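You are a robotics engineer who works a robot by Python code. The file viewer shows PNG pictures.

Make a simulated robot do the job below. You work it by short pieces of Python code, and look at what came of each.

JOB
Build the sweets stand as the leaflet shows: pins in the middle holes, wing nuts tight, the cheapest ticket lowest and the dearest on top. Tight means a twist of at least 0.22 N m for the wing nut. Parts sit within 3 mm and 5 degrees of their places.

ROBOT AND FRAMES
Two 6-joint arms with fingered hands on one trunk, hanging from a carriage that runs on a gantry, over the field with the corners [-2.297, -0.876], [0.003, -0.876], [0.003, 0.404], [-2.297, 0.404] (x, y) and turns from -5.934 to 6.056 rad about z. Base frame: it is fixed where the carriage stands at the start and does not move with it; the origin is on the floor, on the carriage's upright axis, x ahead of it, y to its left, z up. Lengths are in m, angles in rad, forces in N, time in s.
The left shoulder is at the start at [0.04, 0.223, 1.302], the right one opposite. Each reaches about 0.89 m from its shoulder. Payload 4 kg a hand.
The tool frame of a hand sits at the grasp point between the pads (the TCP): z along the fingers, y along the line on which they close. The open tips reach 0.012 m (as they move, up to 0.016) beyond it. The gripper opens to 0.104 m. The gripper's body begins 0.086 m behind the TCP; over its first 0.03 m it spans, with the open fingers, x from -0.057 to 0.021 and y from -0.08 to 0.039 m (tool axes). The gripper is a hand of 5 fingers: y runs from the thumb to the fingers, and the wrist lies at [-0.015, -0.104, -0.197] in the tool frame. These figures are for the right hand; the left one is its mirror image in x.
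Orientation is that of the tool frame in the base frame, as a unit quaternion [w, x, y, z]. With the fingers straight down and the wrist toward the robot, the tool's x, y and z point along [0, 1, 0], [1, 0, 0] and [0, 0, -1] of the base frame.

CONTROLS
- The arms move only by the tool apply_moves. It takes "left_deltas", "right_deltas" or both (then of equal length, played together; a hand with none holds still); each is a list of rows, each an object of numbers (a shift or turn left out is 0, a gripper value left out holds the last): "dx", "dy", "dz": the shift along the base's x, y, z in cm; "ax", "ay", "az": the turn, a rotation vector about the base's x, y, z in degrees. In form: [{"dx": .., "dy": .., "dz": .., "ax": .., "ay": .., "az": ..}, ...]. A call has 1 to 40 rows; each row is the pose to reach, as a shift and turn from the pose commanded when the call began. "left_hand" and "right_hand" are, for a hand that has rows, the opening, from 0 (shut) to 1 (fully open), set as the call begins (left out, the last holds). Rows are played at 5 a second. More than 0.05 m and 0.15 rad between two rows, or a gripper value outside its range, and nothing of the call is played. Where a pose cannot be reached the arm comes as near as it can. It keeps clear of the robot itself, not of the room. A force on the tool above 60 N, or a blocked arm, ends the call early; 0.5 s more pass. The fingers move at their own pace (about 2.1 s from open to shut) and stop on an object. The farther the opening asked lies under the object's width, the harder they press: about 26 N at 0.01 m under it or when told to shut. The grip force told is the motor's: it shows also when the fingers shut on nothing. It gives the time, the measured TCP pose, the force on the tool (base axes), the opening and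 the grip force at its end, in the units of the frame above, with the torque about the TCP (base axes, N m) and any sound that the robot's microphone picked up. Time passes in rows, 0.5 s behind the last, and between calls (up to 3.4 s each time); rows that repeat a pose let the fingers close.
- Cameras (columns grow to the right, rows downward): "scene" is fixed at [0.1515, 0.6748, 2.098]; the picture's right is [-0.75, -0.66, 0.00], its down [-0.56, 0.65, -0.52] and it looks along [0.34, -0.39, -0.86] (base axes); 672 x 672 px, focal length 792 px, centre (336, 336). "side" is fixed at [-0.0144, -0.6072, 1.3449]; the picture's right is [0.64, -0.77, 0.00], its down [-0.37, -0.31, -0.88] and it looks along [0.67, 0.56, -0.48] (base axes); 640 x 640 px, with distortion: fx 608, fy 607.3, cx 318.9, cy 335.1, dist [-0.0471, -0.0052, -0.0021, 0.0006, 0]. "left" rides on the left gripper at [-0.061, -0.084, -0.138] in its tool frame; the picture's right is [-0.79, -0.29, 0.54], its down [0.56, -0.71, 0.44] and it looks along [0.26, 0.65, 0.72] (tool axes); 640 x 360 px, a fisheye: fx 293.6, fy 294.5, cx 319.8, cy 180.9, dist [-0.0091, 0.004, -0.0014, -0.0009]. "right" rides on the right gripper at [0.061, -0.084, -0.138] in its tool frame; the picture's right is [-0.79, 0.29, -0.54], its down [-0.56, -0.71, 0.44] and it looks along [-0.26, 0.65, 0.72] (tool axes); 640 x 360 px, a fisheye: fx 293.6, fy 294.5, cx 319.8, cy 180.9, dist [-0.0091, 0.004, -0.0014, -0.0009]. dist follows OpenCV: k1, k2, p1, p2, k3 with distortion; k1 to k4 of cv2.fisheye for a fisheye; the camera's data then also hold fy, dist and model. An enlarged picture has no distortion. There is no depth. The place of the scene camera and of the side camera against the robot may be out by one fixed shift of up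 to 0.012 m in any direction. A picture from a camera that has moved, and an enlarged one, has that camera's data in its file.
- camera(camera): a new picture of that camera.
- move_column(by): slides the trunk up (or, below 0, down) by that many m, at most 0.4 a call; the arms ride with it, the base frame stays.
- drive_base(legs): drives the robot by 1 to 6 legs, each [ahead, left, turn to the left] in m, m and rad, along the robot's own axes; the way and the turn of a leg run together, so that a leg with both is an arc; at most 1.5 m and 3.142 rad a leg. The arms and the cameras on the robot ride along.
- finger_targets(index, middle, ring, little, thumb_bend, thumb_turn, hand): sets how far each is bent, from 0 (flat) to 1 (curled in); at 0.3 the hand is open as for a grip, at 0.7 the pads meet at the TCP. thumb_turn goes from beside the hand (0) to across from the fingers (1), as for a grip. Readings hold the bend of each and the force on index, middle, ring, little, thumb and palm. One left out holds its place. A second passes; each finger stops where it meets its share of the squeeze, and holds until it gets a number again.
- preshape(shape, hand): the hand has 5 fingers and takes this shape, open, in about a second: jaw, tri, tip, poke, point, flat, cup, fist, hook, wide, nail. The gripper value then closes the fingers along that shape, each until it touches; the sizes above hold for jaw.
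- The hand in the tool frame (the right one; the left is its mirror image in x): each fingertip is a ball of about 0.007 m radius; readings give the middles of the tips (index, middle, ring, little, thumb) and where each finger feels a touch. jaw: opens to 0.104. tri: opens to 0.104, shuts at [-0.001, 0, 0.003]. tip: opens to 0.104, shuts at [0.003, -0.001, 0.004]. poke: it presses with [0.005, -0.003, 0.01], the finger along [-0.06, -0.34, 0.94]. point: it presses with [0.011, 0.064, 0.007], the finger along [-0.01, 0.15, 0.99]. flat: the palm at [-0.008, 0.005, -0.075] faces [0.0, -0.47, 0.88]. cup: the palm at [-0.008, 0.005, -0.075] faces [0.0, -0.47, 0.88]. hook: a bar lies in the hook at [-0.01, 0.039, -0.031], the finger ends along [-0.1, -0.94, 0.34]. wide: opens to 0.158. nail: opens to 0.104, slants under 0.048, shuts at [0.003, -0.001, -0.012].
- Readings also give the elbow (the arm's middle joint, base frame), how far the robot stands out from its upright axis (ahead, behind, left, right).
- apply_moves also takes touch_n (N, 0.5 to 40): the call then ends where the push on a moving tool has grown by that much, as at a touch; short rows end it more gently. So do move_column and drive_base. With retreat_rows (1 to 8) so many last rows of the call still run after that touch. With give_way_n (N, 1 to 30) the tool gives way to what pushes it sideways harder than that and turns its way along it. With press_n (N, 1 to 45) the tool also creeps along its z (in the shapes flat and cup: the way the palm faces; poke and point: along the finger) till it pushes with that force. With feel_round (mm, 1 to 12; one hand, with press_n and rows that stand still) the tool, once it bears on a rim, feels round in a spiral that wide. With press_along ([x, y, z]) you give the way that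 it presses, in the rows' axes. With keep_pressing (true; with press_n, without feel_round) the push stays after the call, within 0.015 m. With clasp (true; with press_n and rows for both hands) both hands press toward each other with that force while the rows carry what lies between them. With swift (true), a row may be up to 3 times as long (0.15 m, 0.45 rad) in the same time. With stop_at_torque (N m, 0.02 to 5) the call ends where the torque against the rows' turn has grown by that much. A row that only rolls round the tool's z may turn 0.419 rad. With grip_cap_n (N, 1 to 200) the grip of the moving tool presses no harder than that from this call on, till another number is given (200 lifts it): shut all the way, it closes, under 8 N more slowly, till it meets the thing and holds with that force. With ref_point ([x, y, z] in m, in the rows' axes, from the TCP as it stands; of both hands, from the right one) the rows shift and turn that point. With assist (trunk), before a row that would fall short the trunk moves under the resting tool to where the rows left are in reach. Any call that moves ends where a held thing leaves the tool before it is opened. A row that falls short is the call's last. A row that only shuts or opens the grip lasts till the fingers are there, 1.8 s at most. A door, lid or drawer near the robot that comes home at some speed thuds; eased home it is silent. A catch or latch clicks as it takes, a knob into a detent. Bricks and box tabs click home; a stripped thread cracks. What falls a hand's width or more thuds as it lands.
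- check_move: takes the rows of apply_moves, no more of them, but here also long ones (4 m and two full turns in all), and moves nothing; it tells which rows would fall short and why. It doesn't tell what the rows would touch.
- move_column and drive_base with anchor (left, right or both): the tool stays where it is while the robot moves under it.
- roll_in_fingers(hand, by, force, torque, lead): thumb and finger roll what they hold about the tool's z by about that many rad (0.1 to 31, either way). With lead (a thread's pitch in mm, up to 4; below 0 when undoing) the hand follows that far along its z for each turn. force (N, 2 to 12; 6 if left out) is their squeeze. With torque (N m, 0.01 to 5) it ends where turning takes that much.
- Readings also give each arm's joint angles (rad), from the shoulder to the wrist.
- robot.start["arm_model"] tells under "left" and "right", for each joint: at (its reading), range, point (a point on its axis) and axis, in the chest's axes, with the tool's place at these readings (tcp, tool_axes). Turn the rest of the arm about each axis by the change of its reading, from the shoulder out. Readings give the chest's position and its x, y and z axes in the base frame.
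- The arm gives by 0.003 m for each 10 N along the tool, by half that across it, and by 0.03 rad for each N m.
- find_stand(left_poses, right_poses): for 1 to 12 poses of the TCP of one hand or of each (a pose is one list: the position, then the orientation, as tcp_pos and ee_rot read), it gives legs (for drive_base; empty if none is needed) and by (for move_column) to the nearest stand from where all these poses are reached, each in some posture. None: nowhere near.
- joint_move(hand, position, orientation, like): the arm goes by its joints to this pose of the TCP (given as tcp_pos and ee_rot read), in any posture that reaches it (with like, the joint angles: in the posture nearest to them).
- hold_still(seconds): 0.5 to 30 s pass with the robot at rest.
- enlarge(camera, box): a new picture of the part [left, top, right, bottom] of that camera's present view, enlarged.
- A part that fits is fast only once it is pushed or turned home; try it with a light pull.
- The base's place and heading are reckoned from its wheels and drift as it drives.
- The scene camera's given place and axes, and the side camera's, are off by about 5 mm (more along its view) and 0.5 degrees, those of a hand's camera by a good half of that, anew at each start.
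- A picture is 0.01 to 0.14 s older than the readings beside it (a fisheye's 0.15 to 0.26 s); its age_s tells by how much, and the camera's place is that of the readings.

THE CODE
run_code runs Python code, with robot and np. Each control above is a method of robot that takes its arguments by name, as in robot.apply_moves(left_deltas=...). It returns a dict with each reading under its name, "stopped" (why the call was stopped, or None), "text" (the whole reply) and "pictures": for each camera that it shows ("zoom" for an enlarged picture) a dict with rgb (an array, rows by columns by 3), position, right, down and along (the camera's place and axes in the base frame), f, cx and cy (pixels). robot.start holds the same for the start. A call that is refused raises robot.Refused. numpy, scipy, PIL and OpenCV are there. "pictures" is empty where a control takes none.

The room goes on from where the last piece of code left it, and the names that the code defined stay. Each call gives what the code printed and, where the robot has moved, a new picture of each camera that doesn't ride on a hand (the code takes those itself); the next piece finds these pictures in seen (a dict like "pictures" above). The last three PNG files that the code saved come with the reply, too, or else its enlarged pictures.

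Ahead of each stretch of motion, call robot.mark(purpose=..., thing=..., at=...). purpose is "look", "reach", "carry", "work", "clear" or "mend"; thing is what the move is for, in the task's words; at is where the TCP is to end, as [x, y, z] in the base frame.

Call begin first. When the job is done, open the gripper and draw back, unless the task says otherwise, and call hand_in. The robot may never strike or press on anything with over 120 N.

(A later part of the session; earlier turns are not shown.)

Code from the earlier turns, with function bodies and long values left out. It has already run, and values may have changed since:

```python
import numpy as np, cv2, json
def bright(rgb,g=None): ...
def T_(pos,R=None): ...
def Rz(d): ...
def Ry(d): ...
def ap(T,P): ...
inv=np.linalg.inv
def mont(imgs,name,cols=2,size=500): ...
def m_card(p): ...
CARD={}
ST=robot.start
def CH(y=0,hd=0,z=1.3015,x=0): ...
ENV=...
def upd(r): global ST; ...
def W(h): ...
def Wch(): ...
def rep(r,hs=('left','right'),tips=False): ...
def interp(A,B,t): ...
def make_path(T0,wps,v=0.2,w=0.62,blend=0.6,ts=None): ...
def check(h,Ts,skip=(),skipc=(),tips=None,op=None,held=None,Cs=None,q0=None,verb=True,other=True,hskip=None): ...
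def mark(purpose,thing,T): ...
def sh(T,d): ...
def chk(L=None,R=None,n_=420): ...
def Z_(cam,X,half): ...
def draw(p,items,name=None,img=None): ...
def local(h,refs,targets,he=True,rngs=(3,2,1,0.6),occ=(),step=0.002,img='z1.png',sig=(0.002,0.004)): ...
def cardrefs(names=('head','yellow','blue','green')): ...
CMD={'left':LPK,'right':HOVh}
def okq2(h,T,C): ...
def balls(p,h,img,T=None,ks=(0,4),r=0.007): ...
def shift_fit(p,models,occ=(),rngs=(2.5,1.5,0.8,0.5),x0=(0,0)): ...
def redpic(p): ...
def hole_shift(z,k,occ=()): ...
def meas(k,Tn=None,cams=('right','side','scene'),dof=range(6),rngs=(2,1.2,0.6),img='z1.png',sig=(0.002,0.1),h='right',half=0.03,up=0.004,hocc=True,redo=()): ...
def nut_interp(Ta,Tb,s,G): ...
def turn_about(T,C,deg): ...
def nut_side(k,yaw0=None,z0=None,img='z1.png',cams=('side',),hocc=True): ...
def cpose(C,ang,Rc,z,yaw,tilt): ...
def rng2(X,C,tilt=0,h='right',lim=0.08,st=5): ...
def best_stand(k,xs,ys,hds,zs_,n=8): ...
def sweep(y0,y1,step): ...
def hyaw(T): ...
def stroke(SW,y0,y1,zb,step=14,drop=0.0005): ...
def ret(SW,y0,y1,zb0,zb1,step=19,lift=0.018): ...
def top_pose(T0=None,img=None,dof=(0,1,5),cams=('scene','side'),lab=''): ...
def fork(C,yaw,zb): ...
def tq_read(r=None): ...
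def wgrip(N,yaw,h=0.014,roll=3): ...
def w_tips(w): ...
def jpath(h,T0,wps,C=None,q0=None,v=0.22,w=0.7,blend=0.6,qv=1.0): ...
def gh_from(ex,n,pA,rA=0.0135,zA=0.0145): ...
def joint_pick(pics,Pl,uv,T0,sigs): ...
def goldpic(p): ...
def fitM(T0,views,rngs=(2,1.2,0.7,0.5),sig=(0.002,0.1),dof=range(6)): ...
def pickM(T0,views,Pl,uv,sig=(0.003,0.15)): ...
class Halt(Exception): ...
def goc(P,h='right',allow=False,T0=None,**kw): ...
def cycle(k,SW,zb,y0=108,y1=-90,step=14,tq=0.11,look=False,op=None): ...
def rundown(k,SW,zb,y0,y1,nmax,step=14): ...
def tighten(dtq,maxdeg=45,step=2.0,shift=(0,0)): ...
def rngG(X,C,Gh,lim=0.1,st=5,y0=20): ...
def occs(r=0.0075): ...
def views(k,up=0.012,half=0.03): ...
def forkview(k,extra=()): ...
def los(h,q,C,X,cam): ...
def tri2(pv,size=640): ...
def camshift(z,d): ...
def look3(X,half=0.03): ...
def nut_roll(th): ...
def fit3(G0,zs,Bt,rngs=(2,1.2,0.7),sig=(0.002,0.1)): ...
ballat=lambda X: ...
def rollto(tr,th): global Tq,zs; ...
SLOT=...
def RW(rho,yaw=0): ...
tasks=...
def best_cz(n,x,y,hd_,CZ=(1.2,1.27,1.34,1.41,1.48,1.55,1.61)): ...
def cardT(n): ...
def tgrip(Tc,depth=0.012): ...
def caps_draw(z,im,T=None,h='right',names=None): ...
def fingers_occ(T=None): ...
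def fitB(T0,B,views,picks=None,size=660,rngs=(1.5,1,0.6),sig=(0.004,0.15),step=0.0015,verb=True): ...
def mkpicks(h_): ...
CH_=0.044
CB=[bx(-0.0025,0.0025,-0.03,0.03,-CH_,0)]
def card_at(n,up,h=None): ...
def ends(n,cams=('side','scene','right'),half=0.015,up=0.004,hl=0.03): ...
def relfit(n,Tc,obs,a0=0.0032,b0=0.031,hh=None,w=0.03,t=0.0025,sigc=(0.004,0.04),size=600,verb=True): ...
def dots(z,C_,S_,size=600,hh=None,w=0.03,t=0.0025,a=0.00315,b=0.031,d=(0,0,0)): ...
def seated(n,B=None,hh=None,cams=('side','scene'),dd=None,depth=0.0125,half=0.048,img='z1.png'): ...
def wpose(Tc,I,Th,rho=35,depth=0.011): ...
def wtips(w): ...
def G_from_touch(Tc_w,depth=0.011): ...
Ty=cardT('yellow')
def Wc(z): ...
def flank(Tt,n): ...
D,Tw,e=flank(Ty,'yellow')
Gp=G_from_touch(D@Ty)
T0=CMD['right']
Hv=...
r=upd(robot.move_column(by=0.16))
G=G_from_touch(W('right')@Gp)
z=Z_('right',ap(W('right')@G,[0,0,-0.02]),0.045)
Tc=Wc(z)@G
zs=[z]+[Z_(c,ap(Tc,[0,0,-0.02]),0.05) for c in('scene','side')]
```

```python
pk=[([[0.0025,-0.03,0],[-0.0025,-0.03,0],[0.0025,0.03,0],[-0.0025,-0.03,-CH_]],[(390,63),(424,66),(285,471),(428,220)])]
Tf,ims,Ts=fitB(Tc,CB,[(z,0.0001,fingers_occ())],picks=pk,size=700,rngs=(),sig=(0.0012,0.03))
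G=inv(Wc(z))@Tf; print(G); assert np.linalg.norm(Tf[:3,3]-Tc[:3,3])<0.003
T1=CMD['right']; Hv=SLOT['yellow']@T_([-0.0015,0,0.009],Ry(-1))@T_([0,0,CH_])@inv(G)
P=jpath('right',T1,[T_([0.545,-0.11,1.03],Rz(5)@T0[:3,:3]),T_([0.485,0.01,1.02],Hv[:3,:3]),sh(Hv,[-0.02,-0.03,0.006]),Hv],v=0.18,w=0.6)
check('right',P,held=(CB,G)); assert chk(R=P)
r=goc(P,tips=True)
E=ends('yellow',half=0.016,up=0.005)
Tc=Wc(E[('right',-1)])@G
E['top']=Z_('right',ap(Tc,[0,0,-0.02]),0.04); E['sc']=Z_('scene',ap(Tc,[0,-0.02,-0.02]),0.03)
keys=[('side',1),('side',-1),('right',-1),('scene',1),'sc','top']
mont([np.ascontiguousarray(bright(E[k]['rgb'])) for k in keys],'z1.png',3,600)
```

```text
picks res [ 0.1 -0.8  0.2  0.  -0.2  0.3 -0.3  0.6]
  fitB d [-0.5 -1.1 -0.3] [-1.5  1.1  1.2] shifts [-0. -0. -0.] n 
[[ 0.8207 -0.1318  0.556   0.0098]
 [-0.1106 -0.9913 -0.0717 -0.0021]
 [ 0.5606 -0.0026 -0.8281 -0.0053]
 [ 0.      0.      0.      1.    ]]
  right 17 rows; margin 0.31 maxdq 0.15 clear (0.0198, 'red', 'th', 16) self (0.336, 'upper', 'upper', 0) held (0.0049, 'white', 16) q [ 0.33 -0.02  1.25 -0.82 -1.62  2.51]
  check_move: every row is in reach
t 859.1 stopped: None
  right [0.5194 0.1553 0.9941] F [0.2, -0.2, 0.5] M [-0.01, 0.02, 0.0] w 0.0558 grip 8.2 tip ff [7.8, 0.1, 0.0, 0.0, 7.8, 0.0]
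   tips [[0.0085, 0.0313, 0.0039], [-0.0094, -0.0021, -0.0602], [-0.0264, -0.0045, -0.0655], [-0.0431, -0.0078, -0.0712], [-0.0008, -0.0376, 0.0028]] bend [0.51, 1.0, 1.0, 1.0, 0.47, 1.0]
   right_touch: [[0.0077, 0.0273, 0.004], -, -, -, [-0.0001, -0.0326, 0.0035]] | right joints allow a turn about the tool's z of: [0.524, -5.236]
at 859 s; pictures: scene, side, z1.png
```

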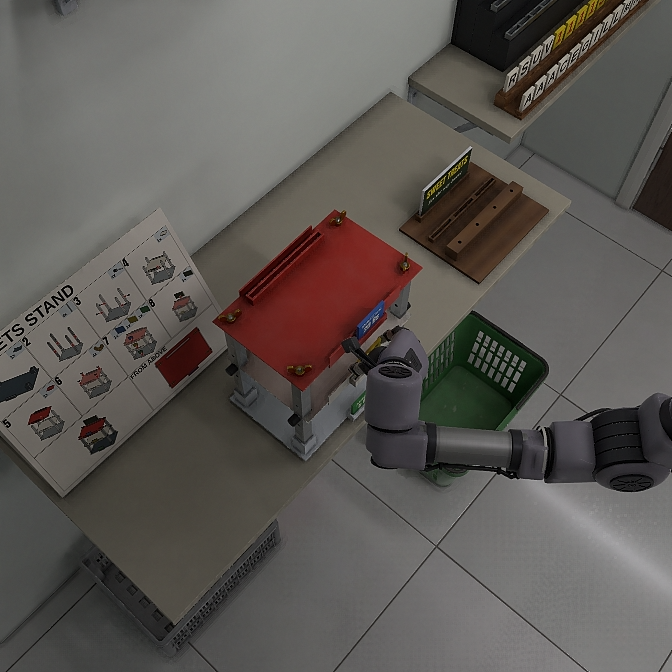

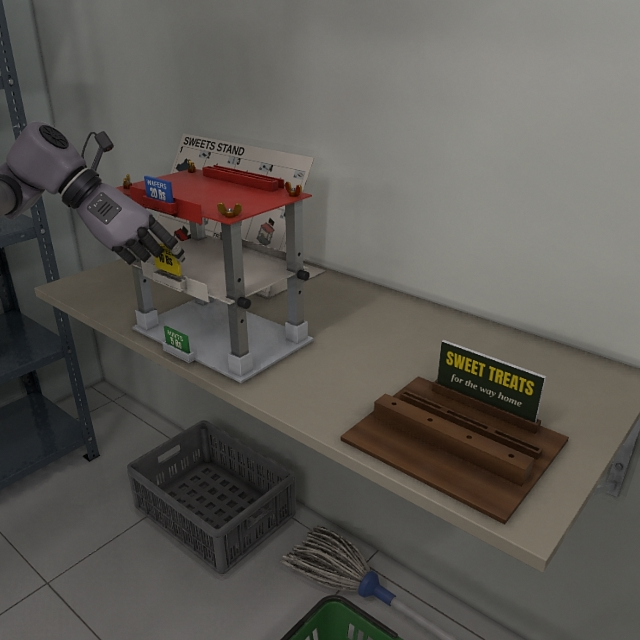

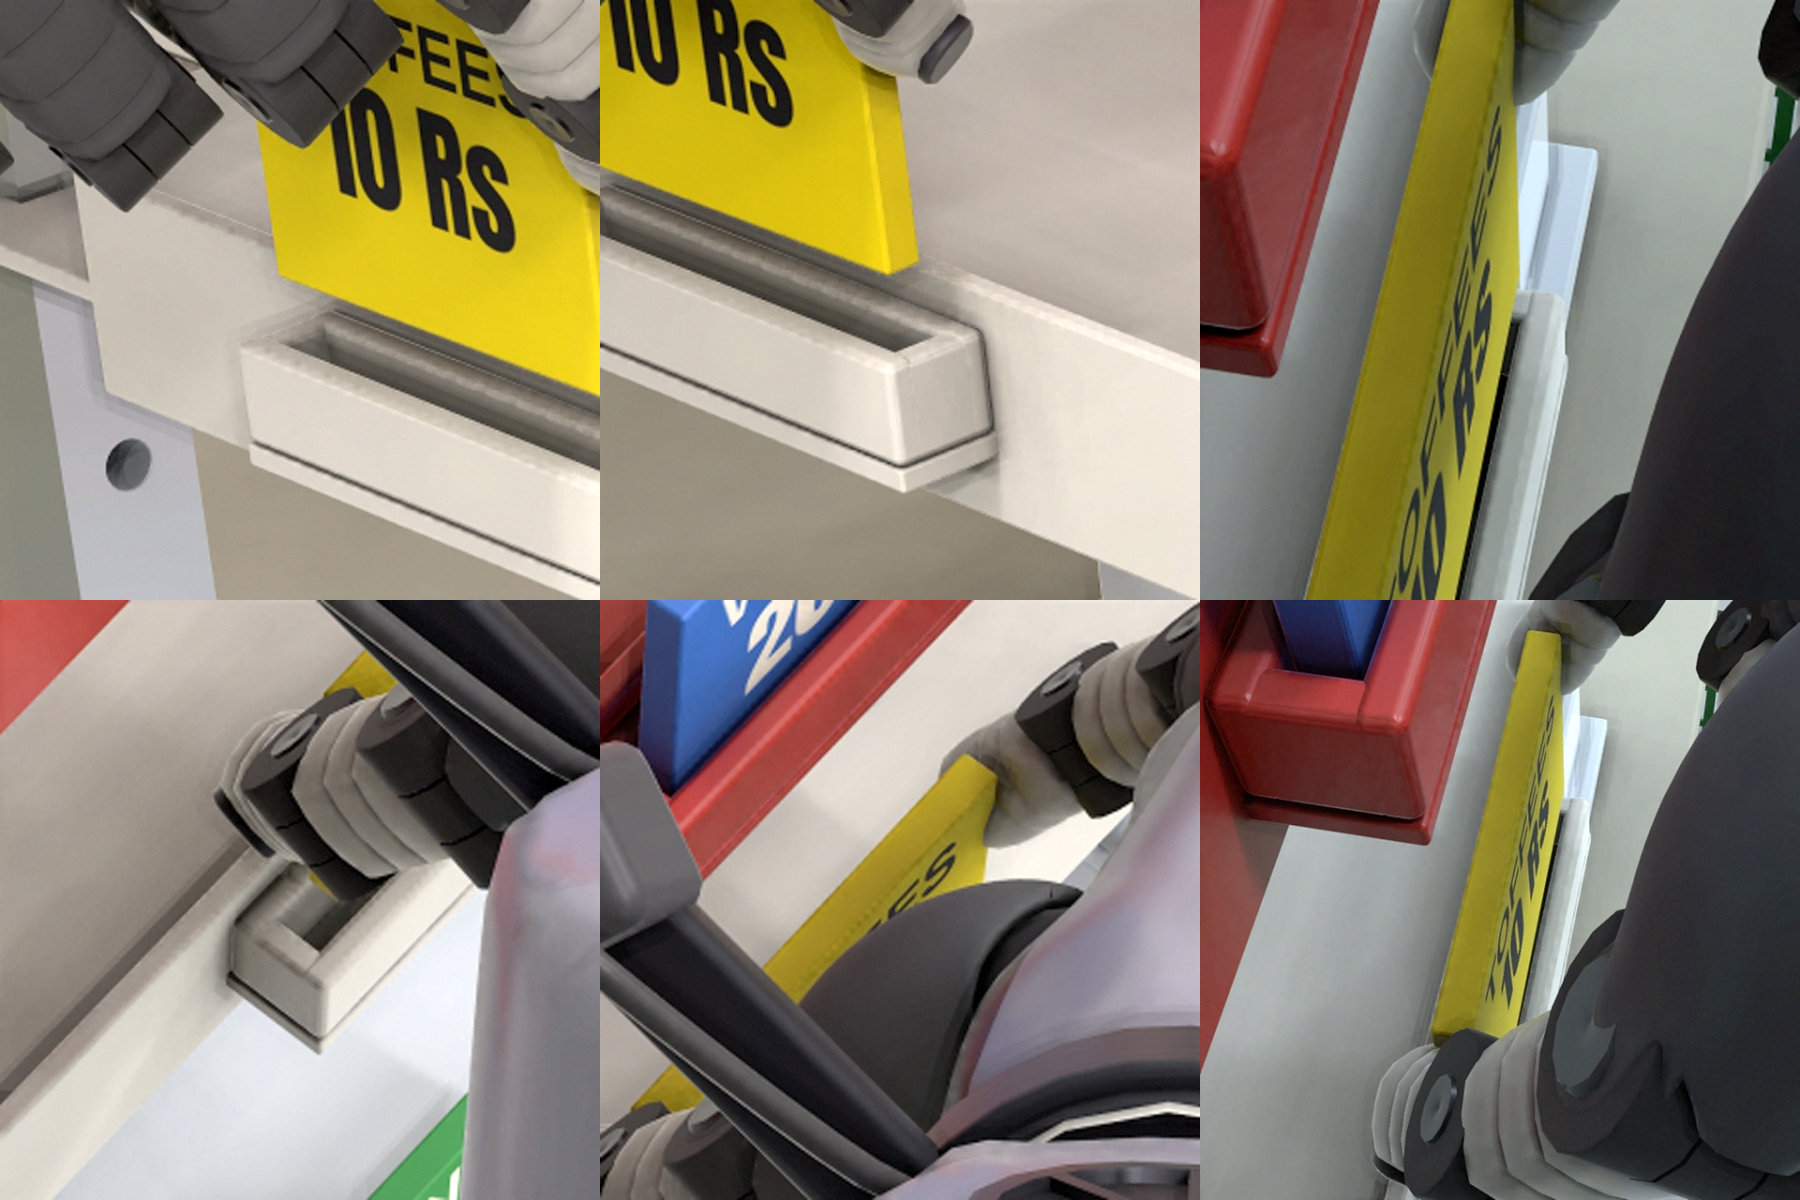

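```python
obs=[(E[('side',1)],'C',(-1,1,1),(279,274)),(E[('side',1)],'S',(-1,1,0),(280,340)),(E[('side',1)],'S',(1,1,0),(323,319)),
(E[('side',-1)],'C',(-1,-1,1),(289,275)),(E[('side',-1)],'C',(1,-1,1),(318,261)),(E[('side',-1)],'S',(-1,-1,0),(293,351)),(E[('side',-1)],'S',(1,-1,0),(337,334)),
(E[('right',-1)],'C',(-1,-1,1),(320,274)),(E[('right',-1)],'S',(-1,-1,0),(324,322)),
(E[('scene',1)],'S',(1,1,0),(277,320)),(E[('scene',1)],'S',(-1,1,0),(319,352)),(E[('scene',1)],'C',(-1,1,1),(336,302)),
(E['sc'],'C',(1,-1,0),(366,154)),(E['sc'],'C',(-1,-1,0),(397,176)),
(E['top'],'C',(1,-1,0),(328,31)),(E['top'],'C',(-1,-1,0),(359,33)),(E['top'],'C',(1,1,0),(233,431)),(E['top'],'C',(-1,-1,1),(363,183)),(E['top'],'S',(-1,-1,0),(366,213))]
Cf,Sf=relfit('yellow',Tc,obs)
print(np.round(inv(Sf)@Cf,4))
```

```text
res [-0.1  0.  -0.   0.   0.1  0.6 -0.2 -0.   0.4 -0.  -0.  -0.1 -0.1 -0.1 -0.2 -0.3 -0.1 -0.3 -0.1  0.  -0.   0.   0.1  0.2 -0.3 -0.4  0.2 -0.   0.1 -0.1  0.5
  0.3 -0.3 -0.   0.1  0.6  0.1  0.1]
  slot 6.4 x 62.1 yaw -0.15 {'right': [1.2, 0.0, -0.4], 'scene': [-0.7, 0.6, -0.9], 'side': [0.0, 0.1, 0.5]}
  card bottom in slot frame: left [-1.2  28.83  9.26] right [ -0.33 -31.16   9.28] lean -1.3 sd [0.14 0.14 0.17]
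[[ 0.9996 -0.0144 -0.0228 -0.0018]
 [ 0.0144  0.9999 -0.     -0.0012]
 [ 0.0228 -0.0003  0.9997  0.0533]
 [ 0.      0.      0.      1.    ]]
at 859 s; pictures: none, as the robot has not moved
```

```python
Dc=Sf@T_([0,0,0.0026],Ry(-0.7))@T_([0,0,CH_])@inv(Cf); T2=Dc@CMD['right']
P=make_path(CMD['right'],[T2],ts=[0.5],blend=0.1); check('right',P,held=(CB,G))
r=goc(P,touch_n=2.0)
C2=Dc@Cf
E=ends('yellow',cams=('side','right','scene'),half=0.012,up=0.002)
keys=[('side',1),('side',-1),('right',-1),('scene',1)]
mont([np.ascontiguousarray(bright(E[k]['rgb'])) for k in keys],'z1.png',2,600)
```

```text
right 3 rows; margin 0.38 maxdq 0.02 clear (0.0204, 'red', 'th', 0) self (0.336, 'upper', 'upper', 0) held (0.0023, 'white', 2) q [ 0.34 -0.02  1.21 -0.81 -1.62  2.53]
t 860.2 stopped: None
  right [0.5214 0.1565 0.989 ] F [-0.4, -0.1, 0.2] M [0.0, -0.03, -0.01] w 0.0558 grip 8.3 tip ff [7.7, 0.1, 0.0, 0.0, 7.9, 0.0]
   right_touch: [[0.0074, 0.0267, 0.0037], -, -, -, [-0.0003, -0.0326, 0.003]] | right joints allow a turn about the tool's z of: [0.524, -5.236]
at 860 s; pictures: scene, side, z1.png
```

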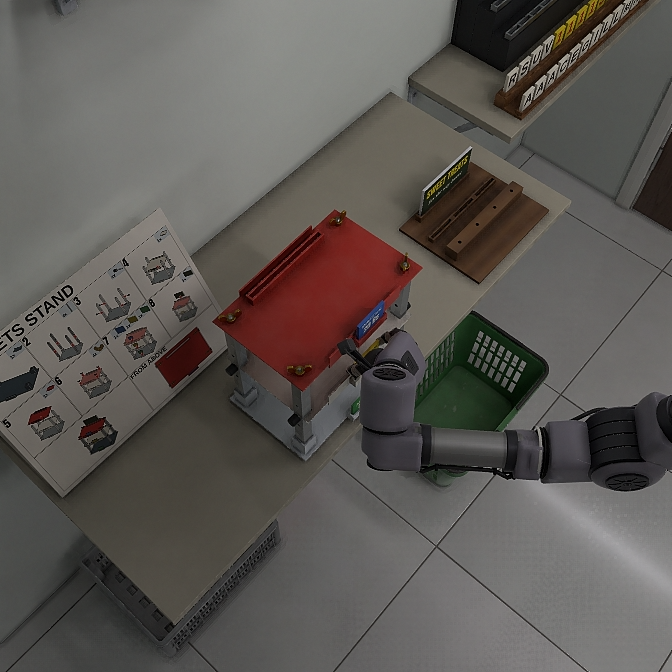

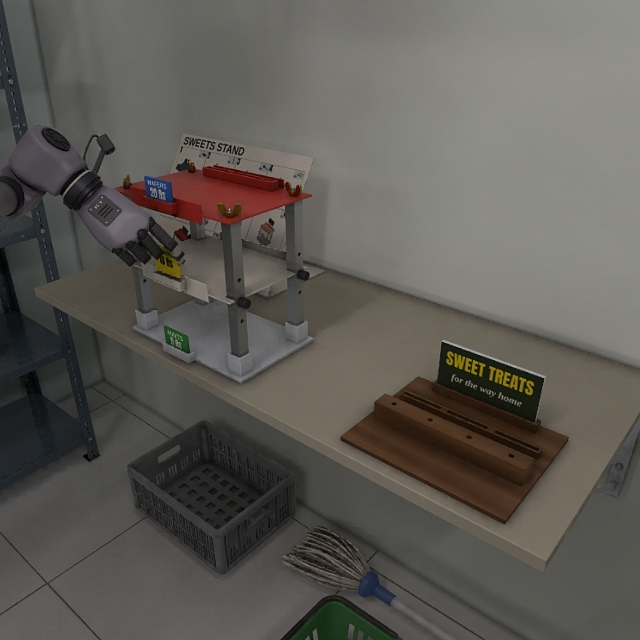

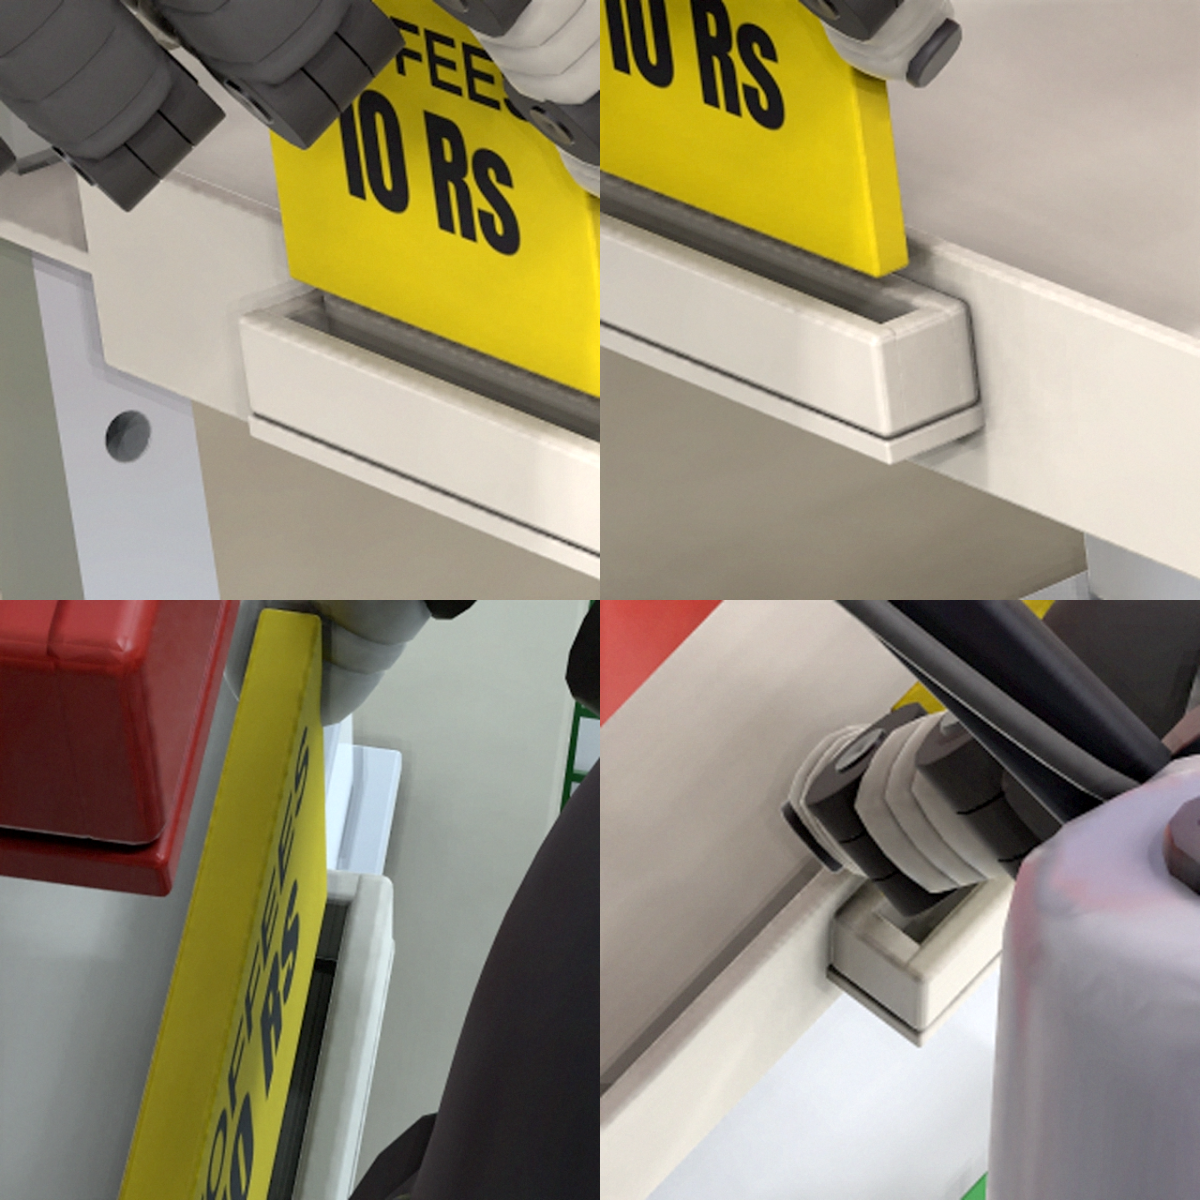

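```python
obs=[(E[('side',1)],'C',(-1,1,1),(293,277)),(E[('side',1)],'S',(-1,1,0),(280,312)),(E[('side',1)],'S',(1,1,0),(323,291)),
(E[('side',-1)],'C',(-1,-1,1),(278,278)),(E[('side',-1)],'C',(1,-1,1),(309,263)),(E[('side',-1)],'S',(-1,-1,0),(279,323)),(E[('side',-1)],'S',(1,-1,0),(323,307)),
(E[('right',-1)],'C',(-1,-1,1),(328,291)),(E[('right',-1)],'S',(-1,-1,0),(354,302)),(E[('right',-1)],'C',(1,-1,0),(260,8)),(E[('right',-1)],'C',(-1,-1,0),(319,14))]
Cf2,Sf2=relfit('yellow',C2,obs,sigc=(0.002,0.012))
E['top']=Z_('right',ap(Cf2,[0,0,-0.02]),0.04); mont([np.ascontiguousarray(bright(E['top']['rgb']))],'z1.png',1,900)
```

```text
res [-0.1 -0.  -0.1 -0.1  0.1  0.5 -0.1 -0.1  0.3  0.1 -0.1 -0.  -0.  -0.1  0.   0.1 -0.1 -0.1 -0.1 -0.1  0.1  0.1]
  slot 6.4 x 62.6 yaw -0.56 {'right': [-1.5, -0.1, 0.6], 'side': [0.1, 0.2, 0.4]}
  card bottom in slot frame: left [ 1.27 30.63  3.99] right [  1.3  -29.37   4.53] lean -0.2 sd [0.25 0.31 0.2 ]
at 860 s; pictures: z1.png
```

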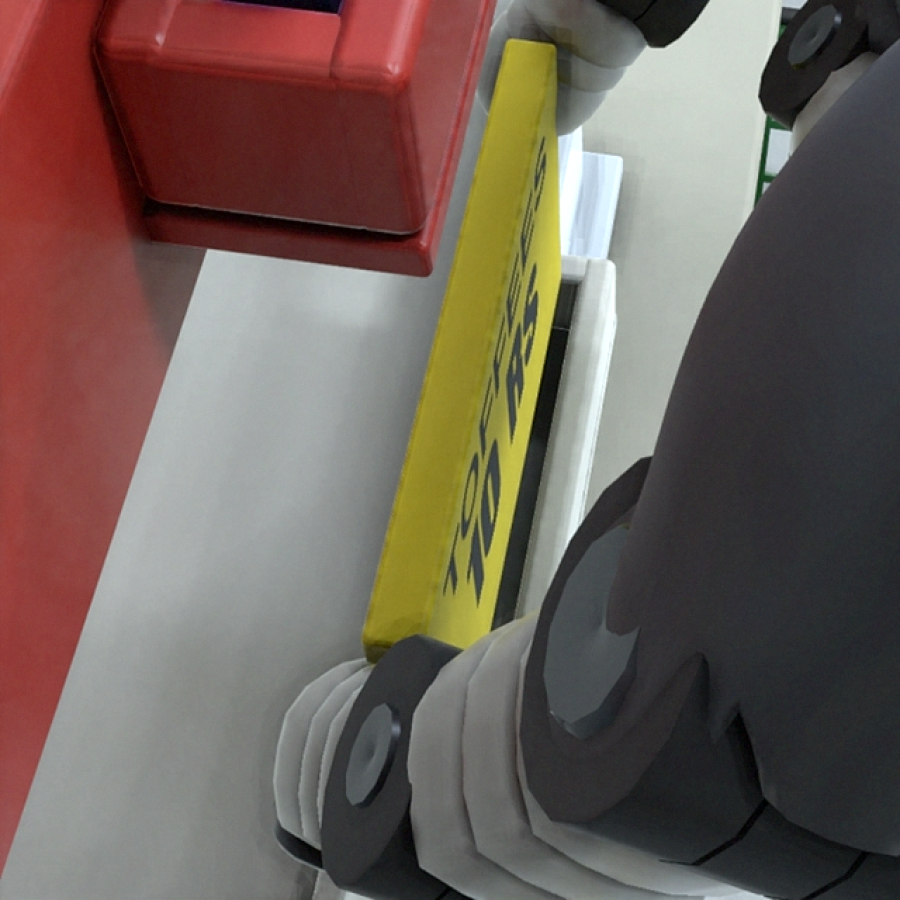

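```python
E2=ends('yellow',cams=('side','right'),half=0.012,up=0.002)
keys=[('side',1),('side',-1),('right',-1)]
mont([dots(E2[k],Cf2,Sf2,d=(0.0001,0.0002,0.0004) if k[0]=='side' else (-0.0015,-0.0001,0.0006),a=0.0032,b=0.0313) for k in keys],'z1.png',3,600)
print(W('right')[:3,3],CMD['right'][:3,3],Wc(E2[('right',-1)])[:3,3])
```

```text
[0.5214 0.1565 0.989 ] [0.5209 0.1593 0.9884] [0.5219 0.1583 0.99  ]
at 860 s; pictures: z1.png
```

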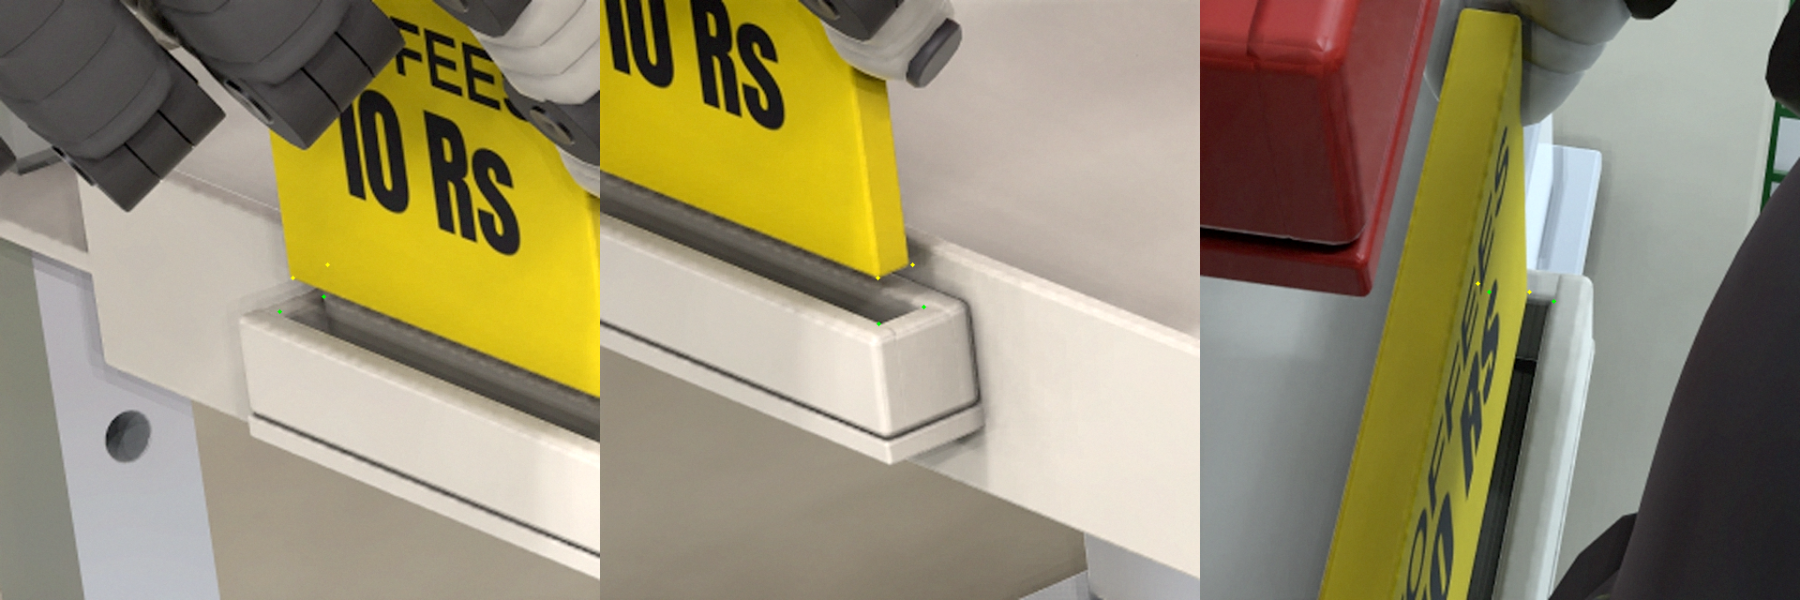

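```python
T3=sh(CMD['right'],[-0.0010,-0.0005,-0.0022])
r=goc([interp(CMD['right'],T3,0.6),T3],touch_n=1.5,allow=True)
E=ends('yellow',cams=('side','right'),half=0.012,up=0.002)
mont([np.ascontiguousarray(bright(E[k]['rgb'])) for k in keys],'z1.png',3,600)
```

```text
t 861.0 stopped: None
  right [0.5221 0.1572 0.9866] F [0.0, -0.1, 0.0] M [-0.03, 0.01, 0.02] w 0.0558 grip 7.7 tip ff [7.8, 0.0, 0.0, 0.0, 7.9, 0.1]
   right_touch: [[0.0082, 0.027, 0.0034], -, -, -, [-0.0005, -0.033, 0.0033]] | right joints allow a turn about the tool's z of: [0.524, -2.269]
at 861 s; pictures: scene, side, z1.png
```

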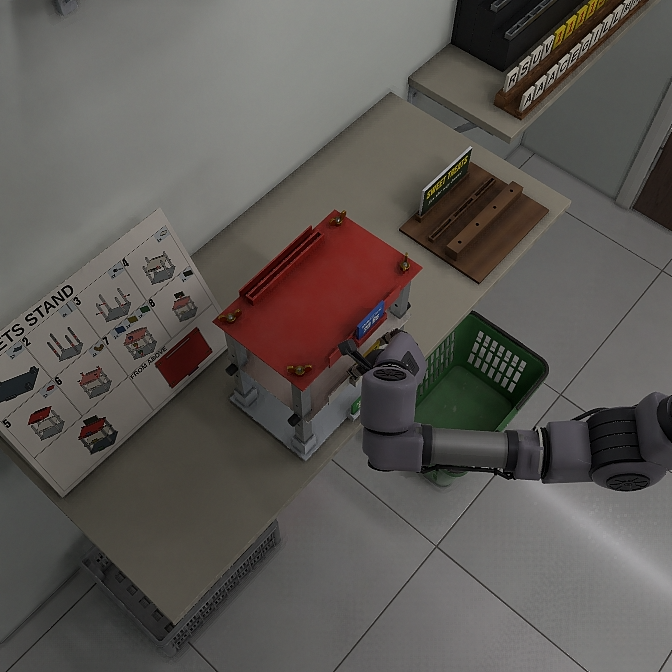

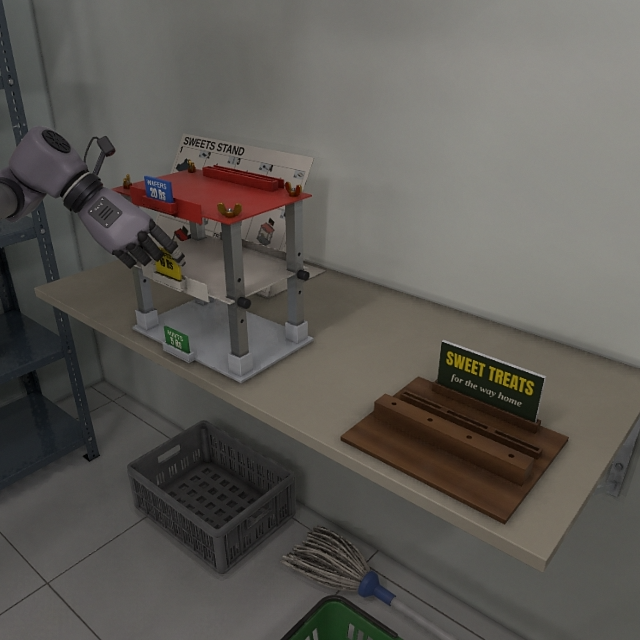

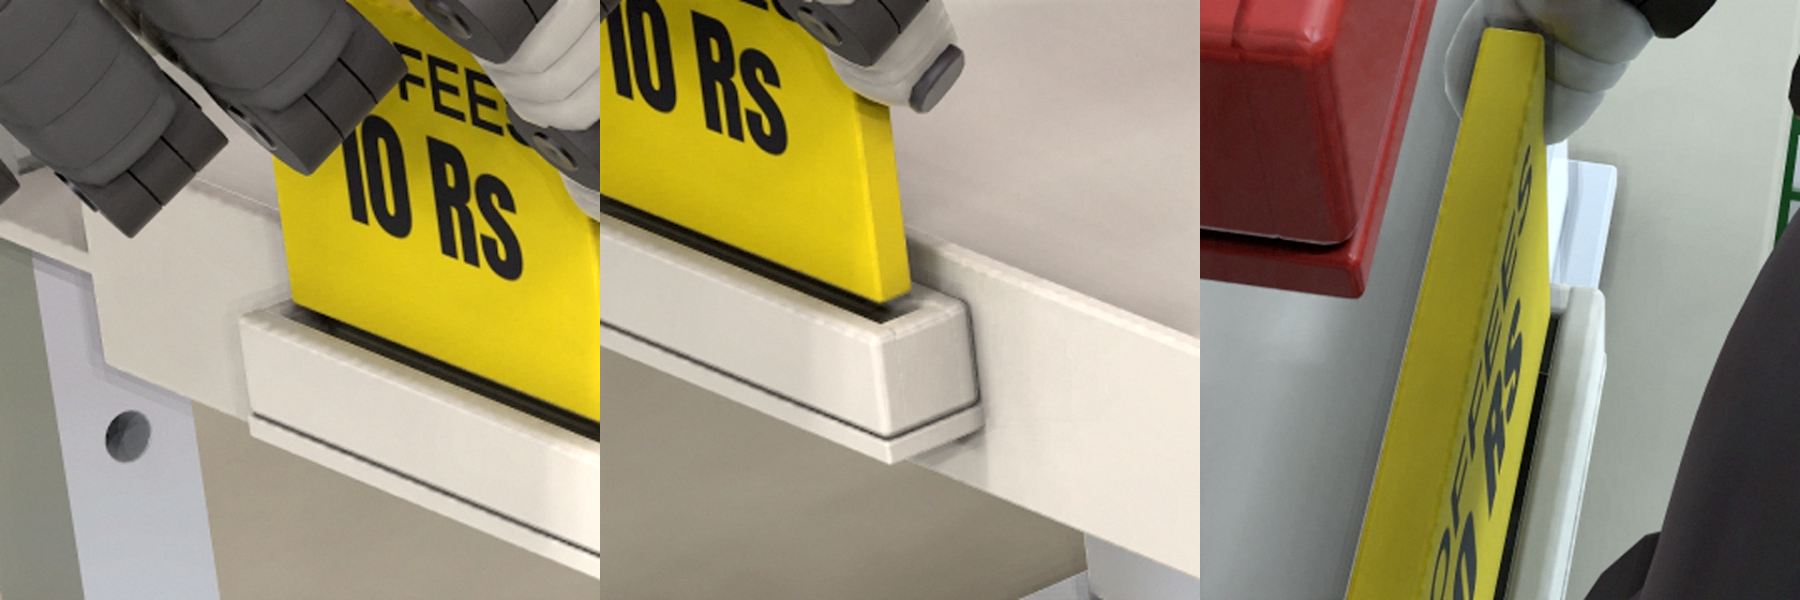

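```python
obs=[(E[('side',1)],'C',(-1,1,1),(295,304)),(E[('side',1)],'S',(-1,1,0),(280,312)),
(E[('side',-1)],'C',(-1,-1,1),(281,304)),(E[('side',-1)],'C',(1,-1,1),(312,290)),(E[('side',-1)],'S',(-1,-1,0),(279,323)),(E[('side',-1)],'S',(1,-1,0),(323,307)),
(E[('right',-1)],'C',(-1,-1,1),(350,316)),(E[('right',-1)],'S',(-1,-1,0),(364,318)),(E[('right',-1)],'C',(1,-1,0),(282,28)),(E[('right',-1)],'C',(-1,-1,0),(341,34))]
Cf3,Sf3=relfit('yellow',sh(Cf2,[-0.001,-0.0005,-0.0022]),obs,sigc=(0.002,0.006))
e=ap(inv(Sf3)@Cf3,[0,0,-CH_]); print(e)
assert abs(e[0])<0.001 and abs(e[1])<0.001
T4=sh(CMD['right'],[-0.6*e[0],-0.6*e[1],0]); dn=e[2]+0.0126
mark('work','yellow ticket (10 Rs) into the white shelf holder',sh(T4,[0,0,-dn]))
P=[T4]+[sh(T4,[0,0,-d]) for d in (0.001,0.0025,0.005,0.008,0.0105,dn-0.001,dn+0.0003)]
r=goc(P,touch_n=1.8,allow=True,tips=True); print(W('right')[:3,3]-T4[:3,3],dn)
E=ends('yellow',cams=('side','right'),half=0.012,up=0.002)
mont([np.ascontiguousarray(bright(E[k]['rgb'])) for k in keys],'z1.png',3,600)
```

```text
res [-0.  -0.1 -0.   0.1 -0.1 -0.   0.3  0.1  0.   0.  -0.  -0.1  0.  -0.1 -0.  -0.  -0.1 -0.   0.1  0.2]
  slot 6.4 x 62.2 yaw -0.30 {'right': [-3.0, 2.3, 1.9], 'side': [0.1, 0.2, 0.3]}
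  card bottom in slot frame: left [ 0.65 29.81  1.2 ] right [  0.42 -30.19   1.79] lean -0.2 sd [0.26 0.3  0.19]
[ 0.0005 -0.0002  0.0015]
t 862.9 stopped: None
  right [0.5199 0.158  0.9724] F [0.4, 0.0, -1.2] M [-0.02, 0.02, -0.01] w 0.0558 grip 8.5 tip ff [8.0, 0.1, 0.0, 0.0, 8.0, 0.1]
   tips [[0.0085, 0.0313, 0.0039], [-0.0094, -0.0021, -0.0602], [-0.0264, -0.0045, -0.0655], [-0.0431, -0.0078, -0.0712], [-0.0008, -0.0376, 0.0028]] bend [0.51, 1.0, 1.0, 1.0, 0.47, 1.0]
   right_touch: [[0.0076, 0.0275, 0.0037], -, -, -, [0.0001, -0.0319, 0.0032]] | right joints allow a turn about the tool's z of: [0.524, -2.094]
[ 0.0004 -0.0009 -0.0138] 0.014092645848773656
at 863 s; pictures: scene, side, z1.png
```

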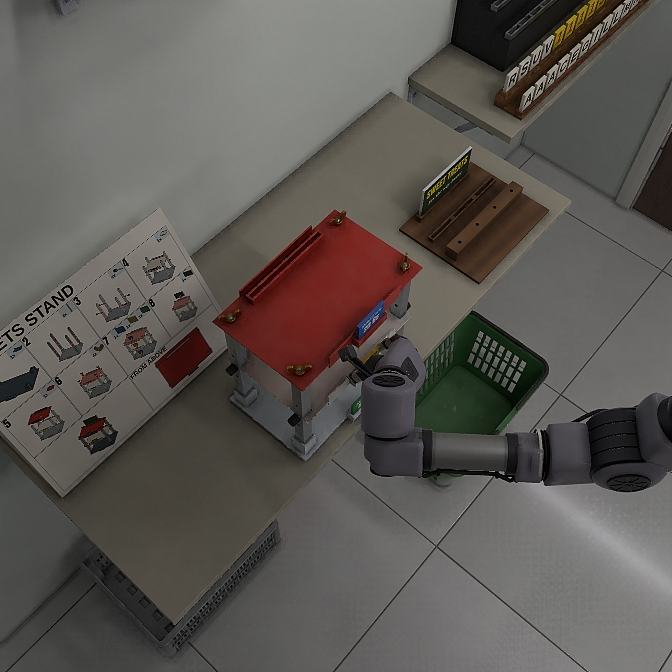

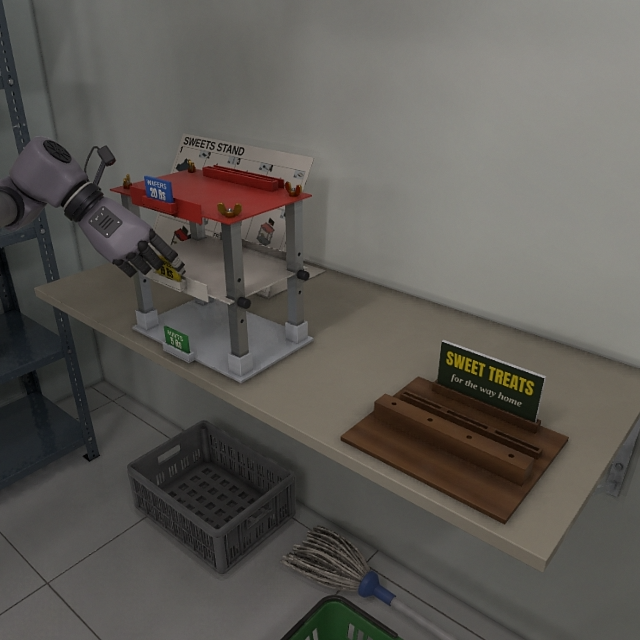

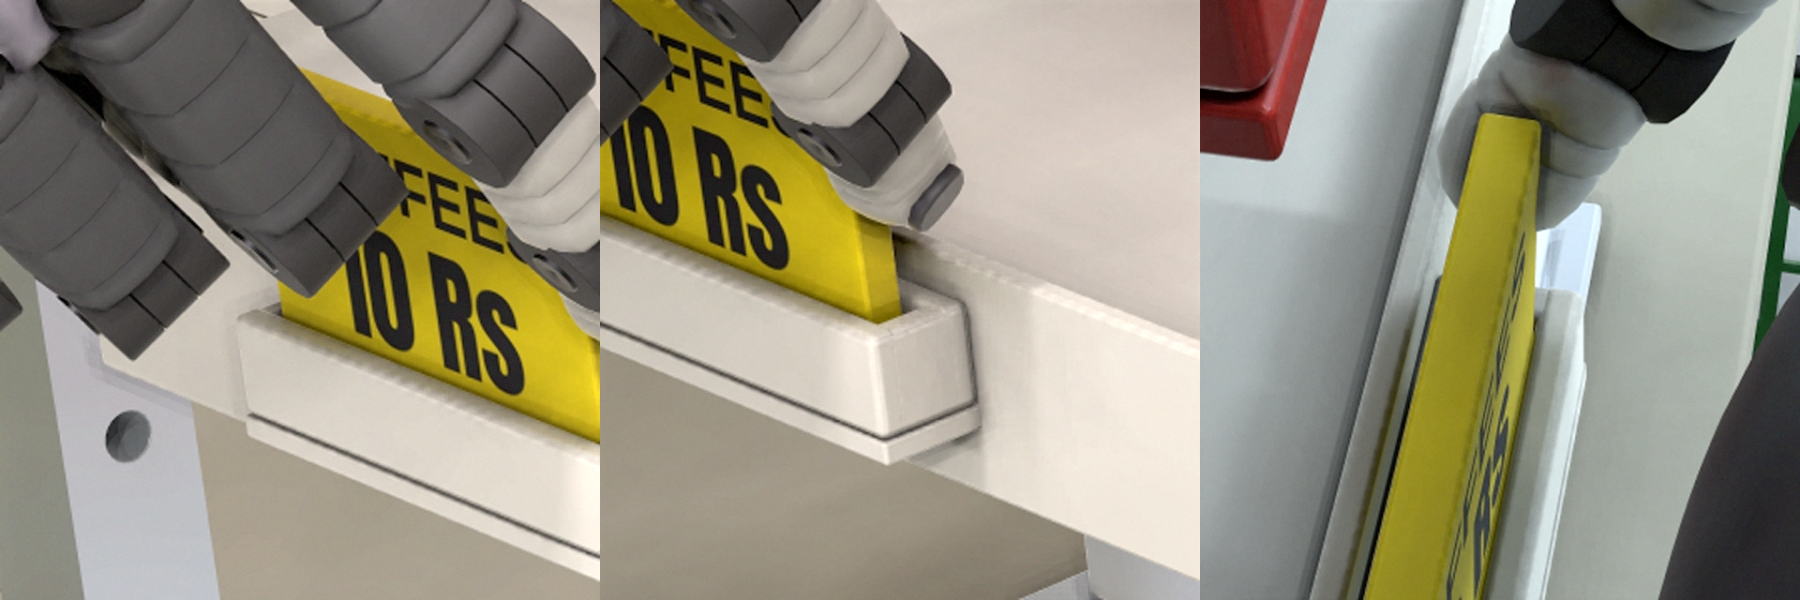

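```python
for k,v in tasks.items(): print(k,[np.round(t[:3,3],3).tolist() for t in v] if isinstance(v,(list,tuple)) else v)
print(m_card(CARD['head']), CARD['head'], SLOT['head'])
```

```text
A [[0.662, -0.324, 0.843], [0.662, -0.324, 0.89]]
B [[0.527, 0.159, 1.1], [0.527, 0.159, 1.135]]
C [[0.662, -0.399, 0.845], [0.662, -0.399, 0.885]]
D [[0.527, 0.16, 0.845], [0.527, 0.16, 0.87], [0.47, 0.16, 0.875]]
E [[0.662, -0.249, 0.845], [0.662, -0.249, 0.885]]
F [[0.527, 0.16, 0.975], [0.527, 0.16, 1.0], [0.47, 0.16, 1.005]]
G [[0.714, -0.324, 0.885], [0.714, -0.324, 0.92]]
H [[0.696, 0.161, 1.15], [0.696, 0.161, 1.19]]
([array([[-0.0029, -0.0798, -0.09  ],
       [ 0.0029,  0.0798,  0.    ]])], array([[ 0.9999,  0.0002, -0.015 ,  0.7144],
       [-0.0002,  1.    ,  0.    , -0.3241],
       [ 0.015 ,  0.    ,  0.9999,  0.8972],
       [ 0.    ,  0.    ,  0.    ,  1.    ]])) {'x': np.float64(0.7144090843039984), 'y': np.float64(-0.3240930944104772), 'z': np.float64(0.8971543125718976), 'yaw': np.float64(-0.01427243033397184), 'ry': np.float64(-0.8602428380815225), 't': np.float64(0.005864975418213801), 'w': np.float64(0.15962696747565425), 'h': 0.09} [[ 0.9999 -0.0129  0.      0.6957]
 [ 0.0129  0.9999  0.      0.161 ]
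 [ 0.      0.      1.      1.0858]
 [ 0.      0.      0.      1.    ]]
at 863 s; pictures: none, as the robot has not moved
```

```python
Gh=tgrip(cardT('head'),0.014); Hh=tgrip(card_at('head',0.012,0.09),0.014); Hin=tgrip(card_at('head',-0.016,0.09),0.014)
res=[]
for x in (-0.143,-0.10,-0.06,-0.02):
  for y in (0.175,0.12,0.06):
    for hd in (36.3,28,20,12):
      for cz in (1.22,1.28):
        C1=CH(y,hd,cz,x); C2=CH(y,hd,cz+0.31,x); ms=[]
        for T,C_ in ((Gh,C1),(sh(Gh,[0,0,0.04]),C1),(Hin,C2),(sh(Hh,[0,0,0.01]),C2),(sh(interp(Gh,Hh,0.5),[0,0,0.16]),C2)):
            m=okq2('right',T,C_)[0]; ms.append(round(float(m),2))
            if m<0.15: break
        if min(ms)>=0.15: res.append((min(ms),x,y,hd,cz,ms))
for r_ in sorted(res,reverse=True)[:40]: print(r_)
```

```text
(0.52, -0.06, 0.175, 36.3, 1.28, [0.52, 0.53, 0.68, 0.7, 0.98])
(0.51, -0.1, 0.06, 36.3, 1.22, [0.83, 0.86, 0.51, 0.51, 0.69])
(0.5, -0.06, 0.175, 28, 1.22, [0.57, 0.65, 0.5, 0.51, 0.73])
(0.47, -0.02, 0.175, 28, 1.28, [0.74, 0.74, 0.47, 0.47, 0.85])
(0.42, -0.1, 0.12, 36.3, 1.28, [0.42, 0.57, 0.58, 0.61, 0.91])
(0.42, -0.1, 0.12, 28, 1.22, [0.42, 0.51, 0.44, 0.44, 0.73])
(0.4, -0.06, 0.12, 28, 1.28, [0.65, 0.75, 0.4, 0.4, 0.81])
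(0.4, -0.06, 0.12, 28, 1.22, [0.79, 0.86, 0.4, 0.4, 0.66])
(0.37, -0.1, 0.06, 36.3, 1.28, [0.68, 0.78, 0.37, 0.5, 0.84])
(0.36, -0.02, 0.12, 28, 1.28, [0.79, 0.77, 0.36, 0.36, 0.76])
(0.35, -0.06, 0.175, 28, 1.28, [0.35, 0.51, 0.5, 0.5, 0.87])
(0.33, -0.06, 0.175, 20, 1.22, [0.33, 0.44, 0.34, 0.34, 0.7])
(0.33, -0.1, 0.12, 36.3, 1.22, [0.62, 0.33, 0.61, 0.62, 0.77])
(0.31, -0.06, 0.06, 28, 1.28, [0.82, 0.91, 0.32, 0.31, 0.78])
(0.3, -0.02, 0.175, 20, 1.28, [0.58, 0.69, 0.31, 0.3, 0.79])
(0.3, -0.02, 0.175, 20, 1.22, [0.73, 0.8, 0.3, 0.3, 0.63])
(0.3, -0.06, 0.06, 28, 1.22, [0.94, 0.87, 0.31, 0.3, 0.62])
(0.26, -0.02, 0.06, 28, 1.28, [0.89, 0.91, 0.27, 0.26, 0.71])
(0.26, -0.06, 0.12, 20, 1.28, [0.44, 0.57, 0.26, 0.26, 0.7])
(0.25, -0.02, 0.06, 28, 1.22, [0.91, 0.8, 0.26, 0.25, 0.54])
(0.25, -0.06, 0.12, 20, 1.22, [0.61, 0.68, 0.25, 0.25, 0.68])
(0.24, -0.1, 0.06, 28, 1.22, [0.65, 0.72, 0.24, 0.35, 0.71])
(0.21, -0.02, 0.12, 20, 1.28, [0.78, 0.87, 0.22, 0.21, 0.72])
(0.2, -0.02, 0.12, 20, 1.22, [0.88, 0.8, 0.21, 0.2, 0.59])
(0.18, -0.1, 0.175, 36.3, 1.22, [0.18, 0.36, 0.72, 0.64, 0.89])
(0.17, -0.06, 0.06, 20, 1.22, [0.78, 0.74, 0.17, 0.17, 0.59])
(0.16, -0.02, 0.175, 12, 1.28, [0.33, 0.47, 0.17, 0.16, 0.63])
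(0.15, -0.143, 0.06, 36.3, 1.22, [0.41, 0.51, 0.15, 0.3, 0.78])
at 863 s; pictures: none, as the robot has not moved
```

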